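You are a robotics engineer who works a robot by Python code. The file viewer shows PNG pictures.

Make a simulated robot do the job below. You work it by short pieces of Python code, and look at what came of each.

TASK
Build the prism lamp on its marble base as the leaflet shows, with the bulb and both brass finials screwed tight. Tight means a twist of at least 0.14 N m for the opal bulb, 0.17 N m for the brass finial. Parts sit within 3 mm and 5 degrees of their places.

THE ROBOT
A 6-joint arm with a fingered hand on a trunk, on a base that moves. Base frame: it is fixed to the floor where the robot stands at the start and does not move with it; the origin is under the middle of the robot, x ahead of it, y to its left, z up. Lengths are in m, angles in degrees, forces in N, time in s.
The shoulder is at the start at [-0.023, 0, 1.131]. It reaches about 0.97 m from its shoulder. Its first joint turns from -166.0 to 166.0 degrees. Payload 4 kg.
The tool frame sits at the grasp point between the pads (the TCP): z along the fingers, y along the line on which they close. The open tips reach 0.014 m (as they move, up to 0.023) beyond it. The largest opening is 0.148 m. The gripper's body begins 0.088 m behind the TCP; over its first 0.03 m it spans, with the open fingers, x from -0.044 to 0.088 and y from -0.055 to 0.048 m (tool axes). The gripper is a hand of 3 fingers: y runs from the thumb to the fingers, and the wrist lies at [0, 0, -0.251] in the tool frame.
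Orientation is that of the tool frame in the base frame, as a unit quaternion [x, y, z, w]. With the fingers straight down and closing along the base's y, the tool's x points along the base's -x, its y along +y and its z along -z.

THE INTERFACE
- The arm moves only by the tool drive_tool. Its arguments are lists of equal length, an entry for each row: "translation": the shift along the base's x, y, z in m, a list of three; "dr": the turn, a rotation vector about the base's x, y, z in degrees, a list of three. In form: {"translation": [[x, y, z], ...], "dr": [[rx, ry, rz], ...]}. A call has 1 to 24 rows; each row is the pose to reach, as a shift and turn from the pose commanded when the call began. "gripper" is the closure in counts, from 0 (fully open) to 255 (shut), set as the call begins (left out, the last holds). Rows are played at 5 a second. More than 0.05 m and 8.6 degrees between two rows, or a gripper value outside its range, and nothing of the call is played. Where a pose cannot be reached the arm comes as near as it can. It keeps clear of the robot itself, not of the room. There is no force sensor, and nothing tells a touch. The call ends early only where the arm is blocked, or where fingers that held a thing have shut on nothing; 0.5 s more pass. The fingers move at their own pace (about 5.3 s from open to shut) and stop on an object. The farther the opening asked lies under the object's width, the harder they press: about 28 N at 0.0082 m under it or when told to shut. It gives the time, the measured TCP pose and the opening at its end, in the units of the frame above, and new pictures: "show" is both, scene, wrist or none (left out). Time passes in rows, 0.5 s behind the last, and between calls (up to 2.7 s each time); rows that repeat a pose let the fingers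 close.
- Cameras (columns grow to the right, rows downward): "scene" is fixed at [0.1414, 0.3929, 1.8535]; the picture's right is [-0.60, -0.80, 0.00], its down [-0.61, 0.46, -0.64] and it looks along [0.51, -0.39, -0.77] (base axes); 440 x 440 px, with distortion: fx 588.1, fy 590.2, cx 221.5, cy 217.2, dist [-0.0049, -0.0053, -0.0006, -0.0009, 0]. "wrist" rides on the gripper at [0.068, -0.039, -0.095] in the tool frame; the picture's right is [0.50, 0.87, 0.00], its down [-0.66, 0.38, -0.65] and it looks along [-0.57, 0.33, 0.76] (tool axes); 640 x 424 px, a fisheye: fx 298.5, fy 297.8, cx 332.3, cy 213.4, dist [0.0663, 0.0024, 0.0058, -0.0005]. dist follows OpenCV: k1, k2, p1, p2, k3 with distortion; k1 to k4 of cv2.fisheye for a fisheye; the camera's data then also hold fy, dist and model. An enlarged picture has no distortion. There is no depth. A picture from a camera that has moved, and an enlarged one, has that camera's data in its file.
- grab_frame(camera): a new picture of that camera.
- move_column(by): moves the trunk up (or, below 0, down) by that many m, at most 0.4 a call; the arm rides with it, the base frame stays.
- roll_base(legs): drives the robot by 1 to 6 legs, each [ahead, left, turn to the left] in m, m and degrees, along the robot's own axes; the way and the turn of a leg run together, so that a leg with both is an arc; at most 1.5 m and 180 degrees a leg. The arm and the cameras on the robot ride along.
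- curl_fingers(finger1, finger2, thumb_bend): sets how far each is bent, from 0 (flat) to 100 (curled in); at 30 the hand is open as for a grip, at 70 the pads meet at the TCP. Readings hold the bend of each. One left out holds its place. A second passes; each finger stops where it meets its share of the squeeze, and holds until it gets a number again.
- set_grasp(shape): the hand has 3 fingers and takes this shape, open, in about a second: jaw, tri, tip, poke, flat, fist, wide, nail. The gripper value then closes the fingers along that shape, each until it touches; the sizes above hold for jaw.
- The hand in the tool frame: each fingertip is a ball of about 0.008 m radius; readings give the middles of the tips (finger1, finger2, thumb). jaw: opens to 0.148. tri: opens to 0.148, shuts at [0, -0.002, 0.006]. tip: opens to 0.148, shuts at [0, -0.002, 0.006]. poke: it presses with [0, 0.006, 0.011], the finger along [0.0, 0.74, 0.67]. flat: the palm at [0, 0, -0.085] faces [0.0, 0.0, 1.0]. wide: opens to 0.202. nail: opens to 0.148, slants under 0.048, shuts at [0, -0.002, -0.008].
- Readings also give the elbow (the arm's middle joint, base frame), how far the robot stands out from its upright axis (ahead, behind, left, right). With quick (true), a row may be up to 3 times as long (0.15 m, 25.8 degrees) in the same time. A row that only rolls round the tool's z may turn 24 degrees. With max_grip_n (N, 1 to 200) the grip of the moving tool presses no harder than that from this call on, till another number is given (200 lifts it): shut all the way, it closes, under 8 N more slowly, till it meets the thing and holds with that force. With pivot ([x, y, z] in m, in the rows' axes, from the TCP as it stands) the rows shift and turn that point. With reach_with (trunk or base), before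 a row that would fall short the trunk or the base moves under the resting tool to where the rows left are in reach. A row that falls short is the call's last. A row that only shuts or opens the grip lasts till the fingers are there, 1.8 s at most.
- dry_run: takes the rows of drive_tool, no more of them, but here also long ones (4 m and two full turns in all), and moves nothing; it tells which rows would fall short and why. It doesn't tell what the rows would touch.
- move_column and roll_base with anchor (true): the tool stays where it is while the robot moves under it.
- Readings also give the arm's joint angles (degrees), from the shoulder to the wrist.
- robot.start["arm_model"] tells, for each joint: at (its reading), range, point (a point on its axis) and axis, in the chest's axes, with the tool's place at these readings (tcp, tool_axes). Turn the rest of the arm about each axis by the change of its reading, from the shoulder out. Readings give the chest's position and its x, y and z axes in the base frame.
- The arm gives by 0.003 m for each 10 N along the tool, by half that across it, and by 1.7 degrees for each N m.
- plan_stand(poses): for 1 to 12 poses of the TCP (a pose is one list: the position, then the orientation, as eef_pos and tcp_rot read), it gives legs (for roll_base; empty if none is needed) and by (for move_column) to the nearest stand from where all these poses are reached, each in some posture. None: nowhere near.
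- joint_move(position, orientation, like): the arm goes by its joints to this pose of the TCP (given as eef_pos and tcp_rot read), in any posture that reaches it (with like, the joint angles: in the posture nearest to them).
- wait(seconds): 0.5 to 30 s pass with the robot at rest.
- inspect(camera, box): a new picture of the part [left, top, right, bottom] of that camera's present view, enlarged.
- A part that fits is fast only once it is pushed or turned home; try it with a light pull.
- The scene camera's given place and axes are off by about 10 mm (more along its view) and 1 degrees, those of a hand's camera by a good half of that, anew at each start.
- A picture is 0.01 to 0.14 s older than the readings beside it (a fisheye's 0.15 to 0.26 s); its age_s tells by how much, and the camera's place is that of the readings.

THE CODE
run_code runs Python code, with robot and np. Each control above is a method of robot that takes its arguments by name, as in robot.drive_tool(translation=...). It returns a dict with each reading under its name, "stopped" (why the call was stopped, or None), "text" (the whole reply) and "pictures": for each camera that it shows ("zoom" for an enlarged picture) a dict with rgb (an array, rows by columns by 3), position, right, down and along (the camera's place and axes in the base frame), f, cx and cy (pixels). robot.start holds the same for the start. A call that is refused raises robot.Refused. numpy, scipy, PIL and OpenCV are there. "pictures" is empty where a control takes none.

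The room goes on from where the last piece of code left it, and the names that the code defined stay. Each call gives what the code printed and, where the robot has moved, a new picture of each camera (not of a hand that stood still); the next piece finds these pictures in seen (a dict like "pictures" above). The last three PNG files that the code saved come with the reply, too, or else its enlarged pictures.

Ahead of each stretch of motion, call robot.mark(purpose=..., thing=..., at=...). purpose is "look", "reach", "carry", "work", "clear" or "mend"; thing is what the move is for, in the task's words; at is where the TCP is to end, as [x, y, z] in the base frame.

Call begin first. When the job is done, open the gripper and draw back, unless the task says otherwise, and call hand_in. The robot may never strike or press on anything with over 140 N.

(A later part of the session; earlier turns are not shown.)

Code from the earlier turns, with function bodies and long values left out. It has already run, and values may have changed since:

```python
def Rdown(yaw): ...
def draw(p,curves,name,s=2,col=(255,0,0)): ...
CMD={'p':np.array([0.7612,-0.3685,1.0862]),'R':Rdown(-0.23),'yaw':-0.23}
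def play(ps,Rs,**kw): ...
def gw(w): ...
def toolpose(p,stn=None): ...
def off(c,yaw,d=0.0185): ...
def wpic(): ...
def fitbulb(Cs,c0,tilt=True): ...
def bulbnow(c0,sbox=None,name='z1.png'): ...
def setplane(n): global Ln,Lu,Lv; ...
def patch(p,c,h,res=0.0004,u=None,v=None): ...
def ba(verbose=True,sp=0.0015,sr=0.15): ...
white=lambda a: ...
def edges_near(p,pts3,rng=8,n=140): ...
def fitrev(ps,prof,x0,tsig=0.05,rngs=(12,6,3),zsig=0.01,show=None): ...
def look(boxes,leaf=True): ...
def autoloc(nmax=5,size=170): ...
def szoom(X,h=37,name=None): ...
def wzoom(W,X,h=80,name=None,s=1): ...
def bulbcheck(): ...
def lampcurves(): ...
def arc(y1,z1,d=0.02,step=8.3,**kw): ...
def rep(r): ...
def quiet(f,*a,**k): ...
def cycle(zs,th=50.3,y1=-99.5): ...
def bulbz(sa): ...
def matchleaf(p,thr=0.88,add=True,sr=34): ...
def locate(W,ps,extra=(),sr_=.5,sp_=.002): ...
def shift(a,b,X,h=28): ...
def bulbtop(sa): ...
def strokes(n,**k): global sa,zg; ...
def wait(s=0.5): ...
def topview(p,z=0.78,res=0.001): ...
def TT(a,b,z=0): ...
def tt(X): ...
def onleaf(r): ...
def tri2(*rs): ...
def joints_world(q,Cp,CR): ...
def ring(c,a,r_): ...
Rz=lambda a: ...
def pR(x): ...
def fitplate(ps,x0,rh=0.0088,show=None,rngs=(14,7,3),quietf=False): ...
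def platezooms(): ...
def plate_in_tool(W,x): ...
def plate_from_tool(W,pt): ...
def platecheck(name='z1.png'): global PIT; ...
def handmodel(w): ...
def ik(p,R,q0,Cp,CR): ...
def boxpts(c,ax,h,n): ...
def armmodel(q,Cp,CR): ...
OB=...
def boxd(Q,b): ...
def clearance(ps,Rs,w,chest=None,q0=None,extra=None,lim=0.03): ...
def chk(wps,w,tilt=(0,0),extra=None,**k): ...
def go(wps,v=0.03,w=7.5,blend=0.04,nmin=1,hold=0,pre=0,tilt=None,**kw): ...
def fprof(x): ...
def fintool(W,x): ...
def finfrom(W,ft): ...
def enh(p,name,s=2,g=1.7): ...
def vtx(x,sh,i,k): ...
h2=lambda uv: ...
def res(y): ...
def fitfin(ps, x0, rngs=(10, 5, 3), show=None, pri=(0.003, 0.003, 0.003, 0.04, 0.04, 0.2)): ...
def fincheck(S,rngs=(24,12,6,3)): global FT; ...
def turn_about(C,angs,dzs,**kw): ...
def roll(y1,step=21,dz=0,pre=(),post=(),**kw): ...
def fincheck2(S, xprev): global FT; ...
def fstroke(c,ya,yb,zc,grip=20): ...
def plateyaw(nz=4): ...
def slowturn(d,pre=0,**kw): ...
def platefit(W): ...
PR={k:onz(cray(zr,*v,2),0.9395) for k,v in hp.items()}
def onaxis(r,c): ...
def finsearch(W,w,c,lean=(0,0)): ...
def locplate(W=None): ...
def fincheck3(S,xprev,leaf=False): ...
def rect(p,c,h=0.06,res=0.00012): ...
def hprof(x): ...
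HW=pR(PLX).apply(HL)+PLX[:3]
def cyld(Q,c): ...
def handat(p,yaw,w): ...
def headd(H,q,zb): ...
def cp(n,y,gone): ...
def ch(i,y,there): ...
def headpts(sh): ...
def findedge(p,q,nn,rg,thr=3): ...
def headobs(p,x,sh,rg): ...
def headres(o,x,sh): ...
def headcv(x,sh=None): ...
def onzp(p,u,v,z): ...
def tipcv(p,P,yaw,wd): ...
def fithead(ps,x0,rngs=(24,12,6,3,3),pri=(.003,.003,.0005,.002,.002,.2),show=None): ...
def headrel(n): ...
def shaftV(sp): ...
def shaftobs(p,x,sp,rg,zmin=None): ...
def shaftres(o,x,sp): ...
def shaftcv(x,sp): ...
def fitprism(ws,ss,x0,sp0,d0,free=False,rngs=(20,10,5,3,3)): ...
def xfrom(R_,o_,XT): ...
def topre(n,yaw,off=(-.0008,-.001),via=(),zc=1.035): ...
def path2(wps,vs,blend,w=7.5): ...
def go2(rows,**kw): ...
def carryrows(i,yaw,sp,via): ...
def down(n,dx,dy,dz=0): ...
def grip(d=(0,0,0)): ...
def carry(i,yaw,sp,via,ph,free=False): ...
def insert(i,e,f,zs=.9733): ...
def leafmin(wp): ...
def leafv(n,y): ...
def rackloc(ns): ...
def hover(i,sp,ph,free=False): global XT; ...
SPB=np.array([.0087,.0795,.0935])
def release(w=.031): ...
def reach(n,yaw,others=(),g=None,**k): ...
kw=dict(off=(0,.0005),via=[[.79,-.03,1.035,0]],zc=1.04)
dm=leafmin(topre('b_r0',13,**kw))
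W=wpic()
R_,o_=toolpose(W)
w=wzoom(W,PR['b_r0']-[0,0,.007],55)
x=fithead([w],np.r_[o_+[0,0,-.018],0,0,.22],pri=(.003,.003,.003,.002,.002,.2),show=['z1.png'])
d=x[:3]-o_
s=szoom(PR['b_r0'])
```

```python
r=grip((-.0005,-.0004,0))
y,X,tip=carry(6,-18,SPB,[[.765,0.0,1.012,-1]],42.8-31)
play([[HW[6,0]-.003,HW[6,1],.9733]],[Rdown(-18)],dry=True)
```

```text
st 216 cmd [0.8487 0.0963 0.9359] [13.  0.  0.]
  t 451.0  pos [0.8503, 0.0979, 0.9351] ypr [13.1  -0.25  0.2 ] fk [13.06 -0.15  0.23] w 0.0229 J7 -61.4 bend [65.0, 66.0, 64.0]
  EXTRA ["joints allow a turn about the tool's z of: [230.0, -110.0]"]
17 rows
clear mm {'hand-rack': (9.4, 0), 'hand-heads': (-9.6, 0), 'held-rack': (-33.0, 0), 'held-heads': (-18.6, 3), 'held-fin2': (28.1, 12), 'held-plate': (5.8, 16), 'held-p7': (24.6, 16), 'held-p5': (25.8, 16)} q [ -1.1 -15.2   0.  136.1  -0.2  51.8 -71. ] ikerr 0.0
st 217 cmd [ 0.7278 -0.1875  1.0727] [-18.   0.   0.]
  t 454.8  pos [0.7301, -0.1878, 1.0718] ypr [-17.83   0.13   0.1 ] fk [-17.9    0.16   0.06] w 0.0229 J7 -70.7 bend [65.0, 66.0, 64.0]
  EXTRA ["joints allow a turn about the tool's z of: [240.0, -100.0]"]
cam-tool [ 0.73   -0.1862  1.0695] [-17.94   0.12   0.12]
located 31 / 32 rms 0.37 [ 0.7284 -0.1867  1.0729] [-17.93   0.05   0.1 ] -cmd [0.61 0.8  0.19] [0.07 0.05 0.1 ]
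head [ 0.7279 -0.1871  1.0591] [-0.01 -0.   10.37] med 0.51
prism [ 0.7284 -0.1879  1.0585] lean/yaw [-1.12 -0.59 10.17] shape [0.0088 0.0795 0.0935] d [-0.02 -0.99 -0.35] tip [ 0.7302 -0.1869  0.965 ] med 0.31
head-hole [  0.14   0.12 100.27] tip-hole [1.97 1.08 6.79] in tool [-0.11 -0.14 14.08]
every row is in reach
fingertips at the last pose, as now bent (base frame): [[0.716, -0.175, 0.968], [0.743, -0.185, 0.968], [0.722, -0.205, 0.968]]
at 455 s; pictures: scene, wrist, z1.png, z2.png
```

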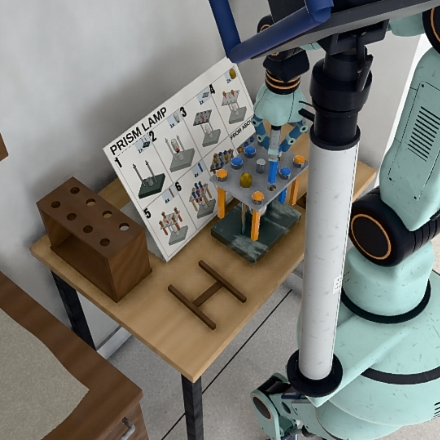

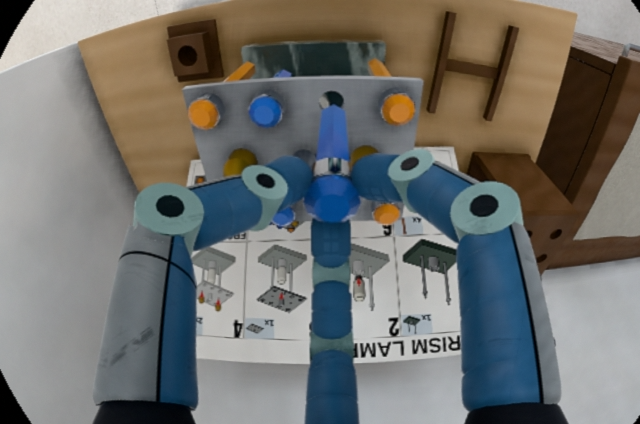

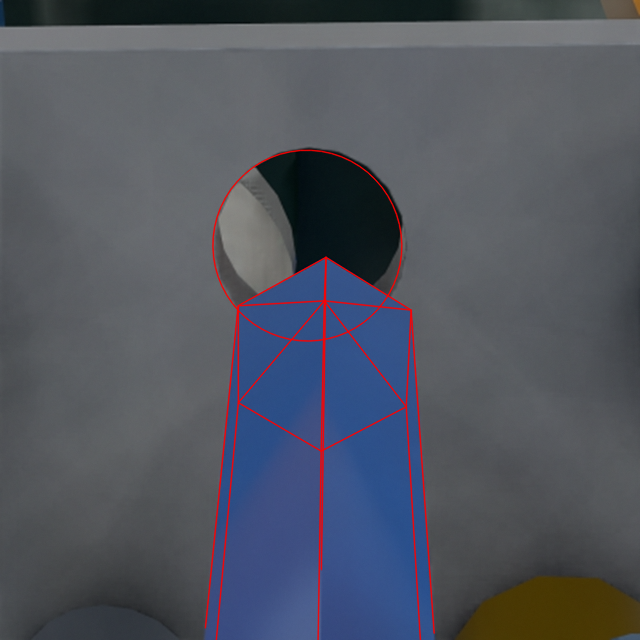

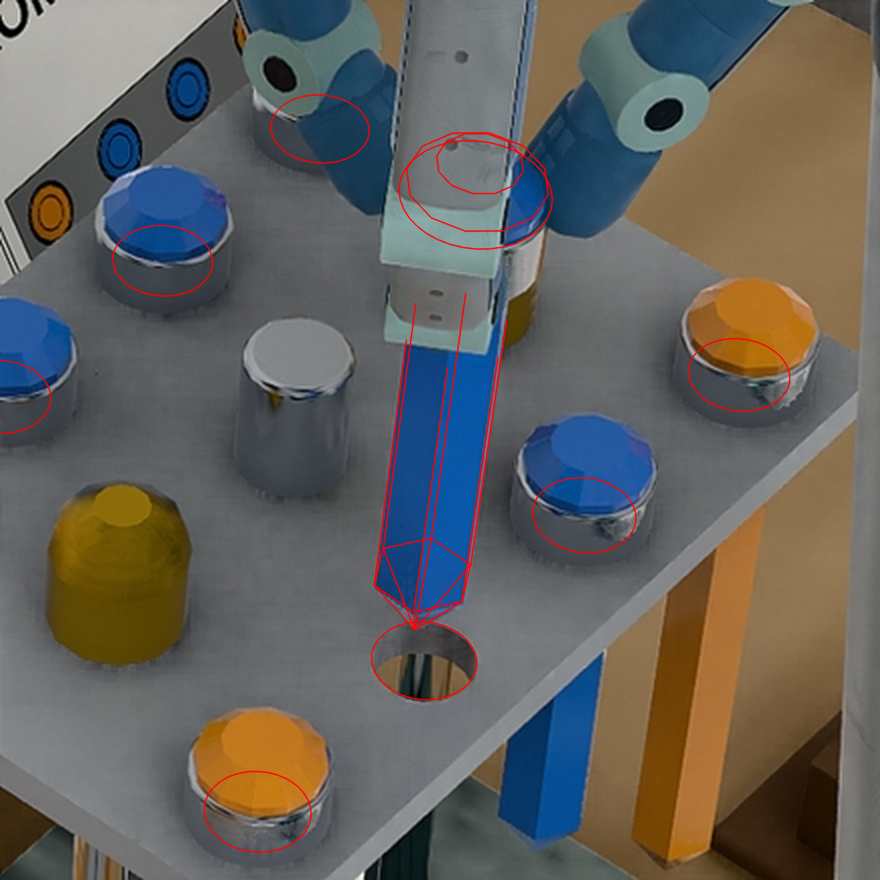

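```python
c=CMD['p'].copy();insert(6,(c[0]-.0018,c[1]-.0011),(c[0]-.0004,c[1]-.0004),zs=.9734)
```

```text
st 218 cmd [ 0.7274 -0.1879  0.9734] [-18.   0.   0.]
  t 457.3  pos [0.729, -0.1883, 0.974] ypr [-17.83   0.24   0.08] fk [-17.94   0.16   0.07] w 0.0222 J7 -70.8 bend [65.0, 66.0, 64.0]
  EXTRA ["joints allow a turn about the tool's z of: [240.0, -100.0]"]
cam-tool [ 0.729  -0.1884  0.9728] [-17.83   0.2    0.08]
located 24 / 24 rms 0.83 [ 0.7279 -0.1883  0.9742] [-17.86  -0.08   0.08] -cmd [ 0.57 -0.41  0.77] [ 0.14 -0.08  0.08]
head [ 0.7279 -0.1883  0.96  ] [-1.09 -0.18 11.61] med 0.27
head-hole [-0.32 -0.3   1.78] slip [-0.08  0.19 -0.09]
at 457 s; pictures: scene, wrist, z1.png, z2.png
```

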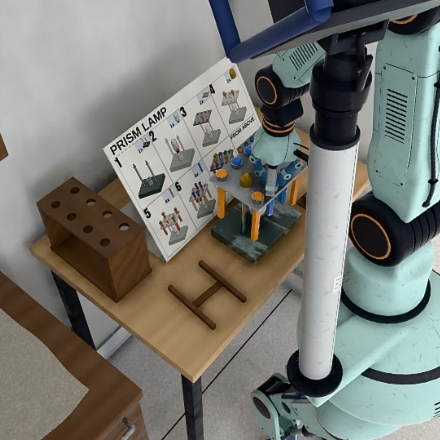

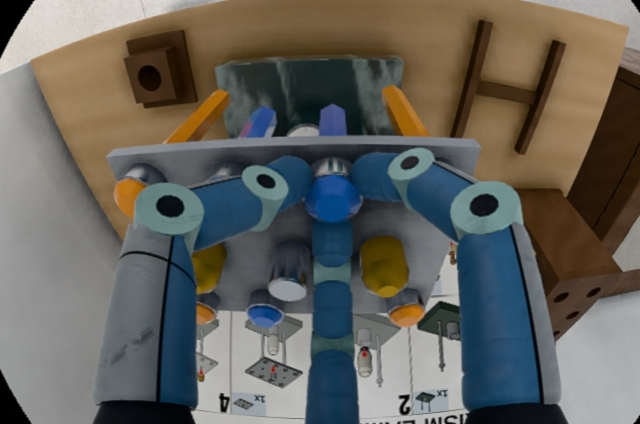

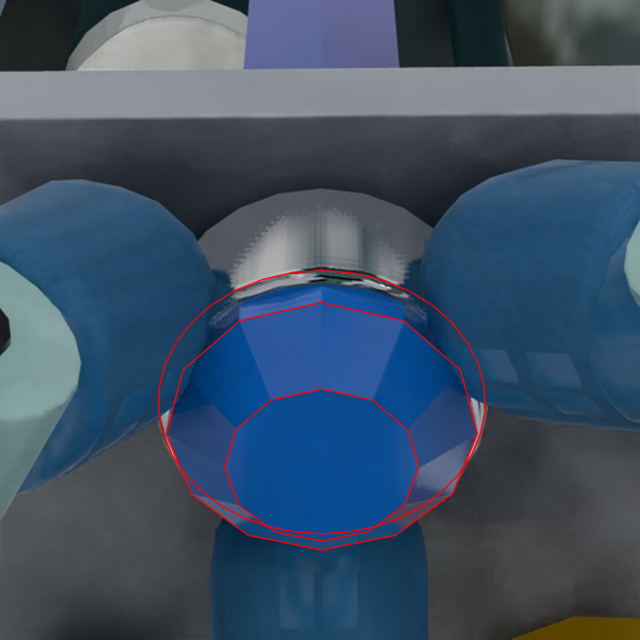

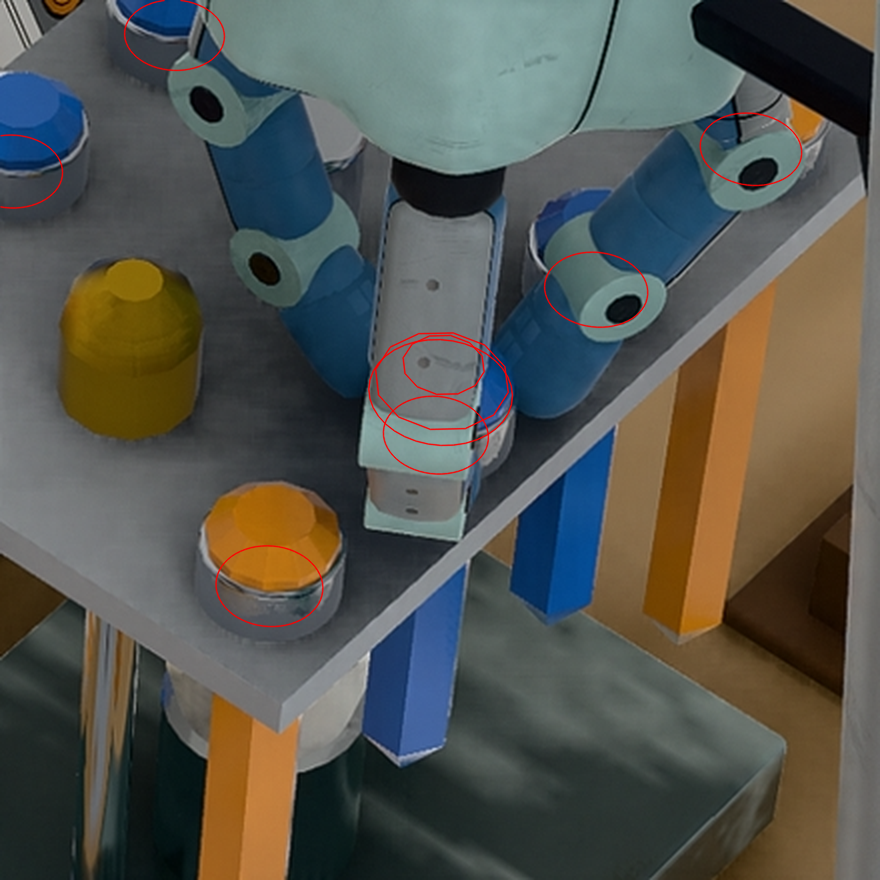

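```python
c=CMD['p'].copy();robot.mark(purpose='clear',thing='blue prism',at=[.76,-.24,1.19])
r=play([c],[CMD['R']],gripper=gw(.030));assert r['width']>.0265
r=go([[c[0],c[1],1.025,-18]],v=.02)
wp=[[c[0],c[1],1.08,-18],[.76,-.24,1.19,-18]];chk(wp,.14,v=.025,blend=.05)
r=go(wp,v=.018,blend=.05,gripper=0)
W,psw=autoloc()
sF=szoom(np.array([0.78,-0.2,0.89]),h=70,name='z1.png');sT=szoom(np.array([0.78,-0.2,0.965]),h=50)
cv=[]
for i in range(8):
    ws=[wzoom(W,HW[i]+[0,0,.012],40),szoom(HW[i])];x=fithead(ws,np.r_[HW[i],0,0,.21],rngs=(12,6,3,3),pri=(.003,.003,.003,.02,.02,.2));print('  ',i,'off mm',((x[:3]-HW[i])*1e3).round(1));cv+=headcv(x)
wT=wzoom(W,np.array([.78,-.2,.96]),105,name='z2.png')
draw(sT,cv,'z3.png',2)
```

```text
st 219 cmd [ 0.7274 -0.1879  0.9734] [-18.   0.   0.]
  t 458.6  pos [0.7291, -0.1883, 0.9744] ypr [-17.83   0.13   0.1 ] fk [-17.94   0.06   0.07] w 0.0311 J7 -70.8 bend [62.0, 62.0, 61.0]
  EXTRA ["joints allow a turn about the tool's z of: [240.0, -100.0]"]
st 220 cmd [ 0.7274 -0.1879  1.025 ] [-18.   0.   0.]
  t 459.8  pos [0.7303, -0.1873, 1.0248] ypr [-17.83   0.13   0.1 ] fk [-17.99   0.06   0.09] w 0.0312 J7 -70.5 bend [62.0, 62.0, 61.0]
  EXTRA ["joints allow a turn about the tool's z of: [240.0, -100.0]"]
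9 rows
clear mm {} q [  9.9 -16.7   0.  116.7   1.3  72.8 -82.4] ikerr 0.0
st 221 cmd [ 0.76 -0.24  1.19] [-18.   0.   0.]
  t 462.5  pos [0.7609, -0.2422, 1.19] ypr [-17.83   0.13   0.1 ] fk [-17.98   0.05  -0.01] w 0.148 J7 -82.4 bend [30.0, 30.0, 30.0]
  EXTRA ["joints allow a turn about the tool's z of: [250.0, -90.0]"]
cam-tool [ 0.7617 -0.2419  1.1895] [-17.92   0.19   0.  ]
located 77 / 77 rms 0.27 [ 0.7602 -0.2393  1.1879] [-17.93   0.11   0.07] -cmd [ 0.21  0.72 -2.06] [0.07 0.11 0.07]
head [ 0.8419 -0.2573  0.9585] [ 0.05 -0.35 15.24] med 0.34
   0 off mm [0.8 0.2 0.1]
head [ 0.8309 -0.2118  0.9585] [-0.05 -0.02 10.6 ] med 0.37
   1 off mm [-0.5  0.8  0.1]
head [ 0.8213 -0.1685  0.9586] [-0.07 -0.05 11.65] med 0.31
   2 off mm [-0.4 -0.8  0.3]
head [ 0.8118 -0.1221  0.9587] [-0.57  0.13 10.25] med 0.31
   3 off mm [-0.1  0.7  0.3]
head [ 0.7469 -0.2778  0.9583] [ 0.17  0.4  11.32] med 0.35
   4 off mm [-0.8 -0.1  0.2]
head [ 0.7383 -0.2323  0.9584] [ 1.11 -0.07 11.06] med 0.3
   5 off mm [0.3 0.5 0.2]
head [ 0.7271 -0.1882  0.9585] [ 1.48  0.2  10.36] med 0.47
   6 off mm [-1.2 -0.2  0.2]
head [ 0.7186 -0.1428  0.9586] [ 0.52 -0.08 13.33] med 0.39
   7 off mm [0.1 0.3 0.4]
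at 463 s; pictures: scene, wrist, z1.png, z2.png, z3.png
```

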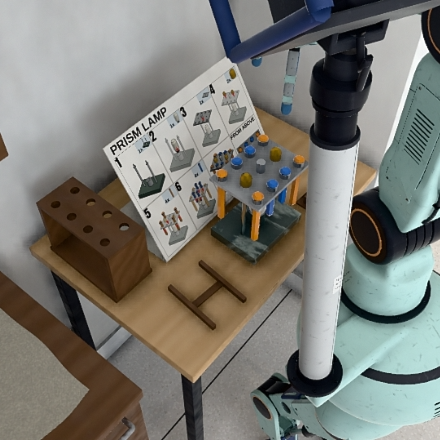

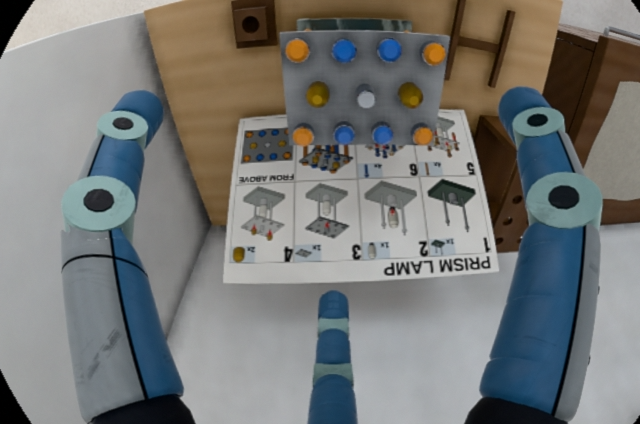

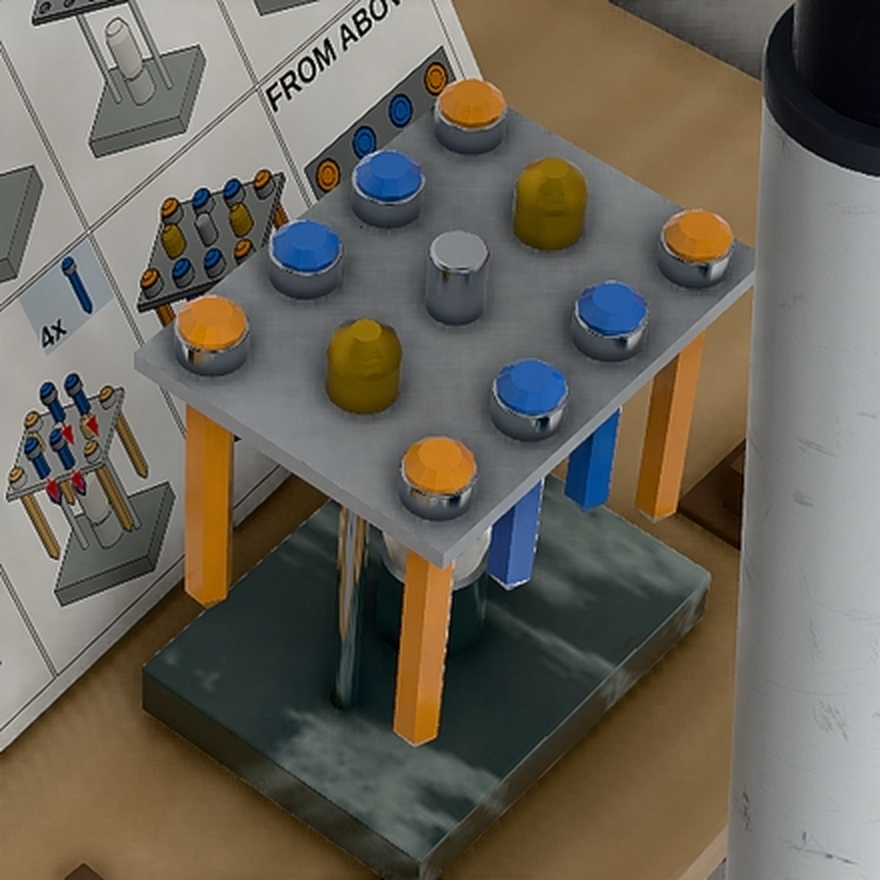

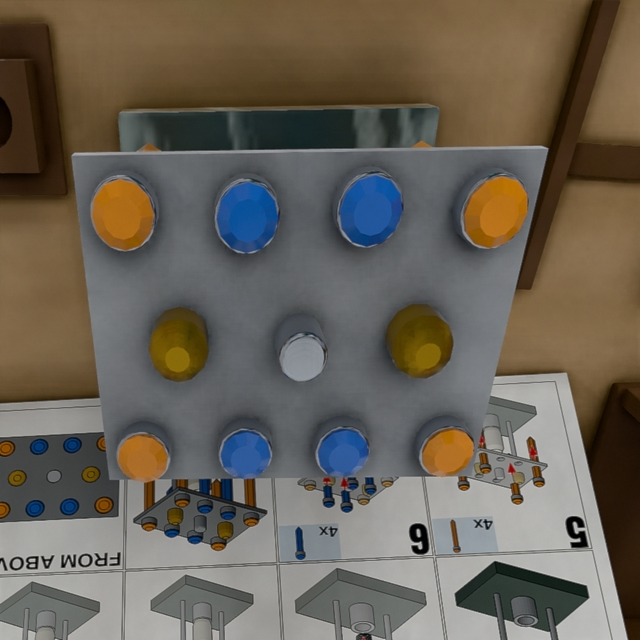

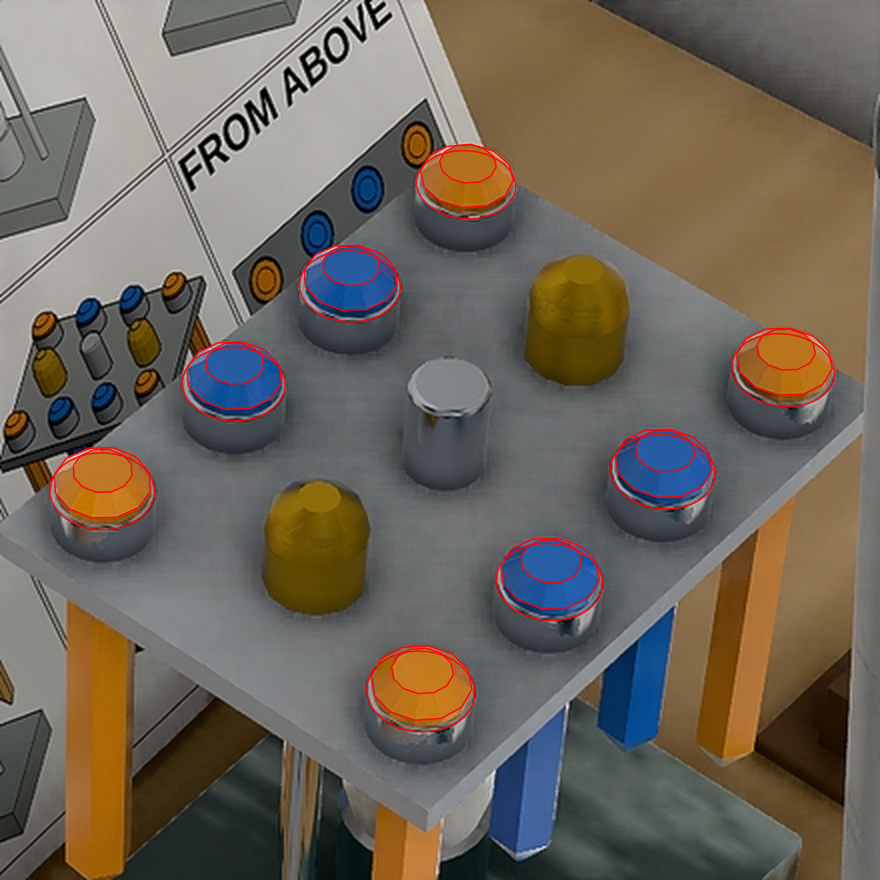

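Request:
hand_in()

```text
Handed in.
```

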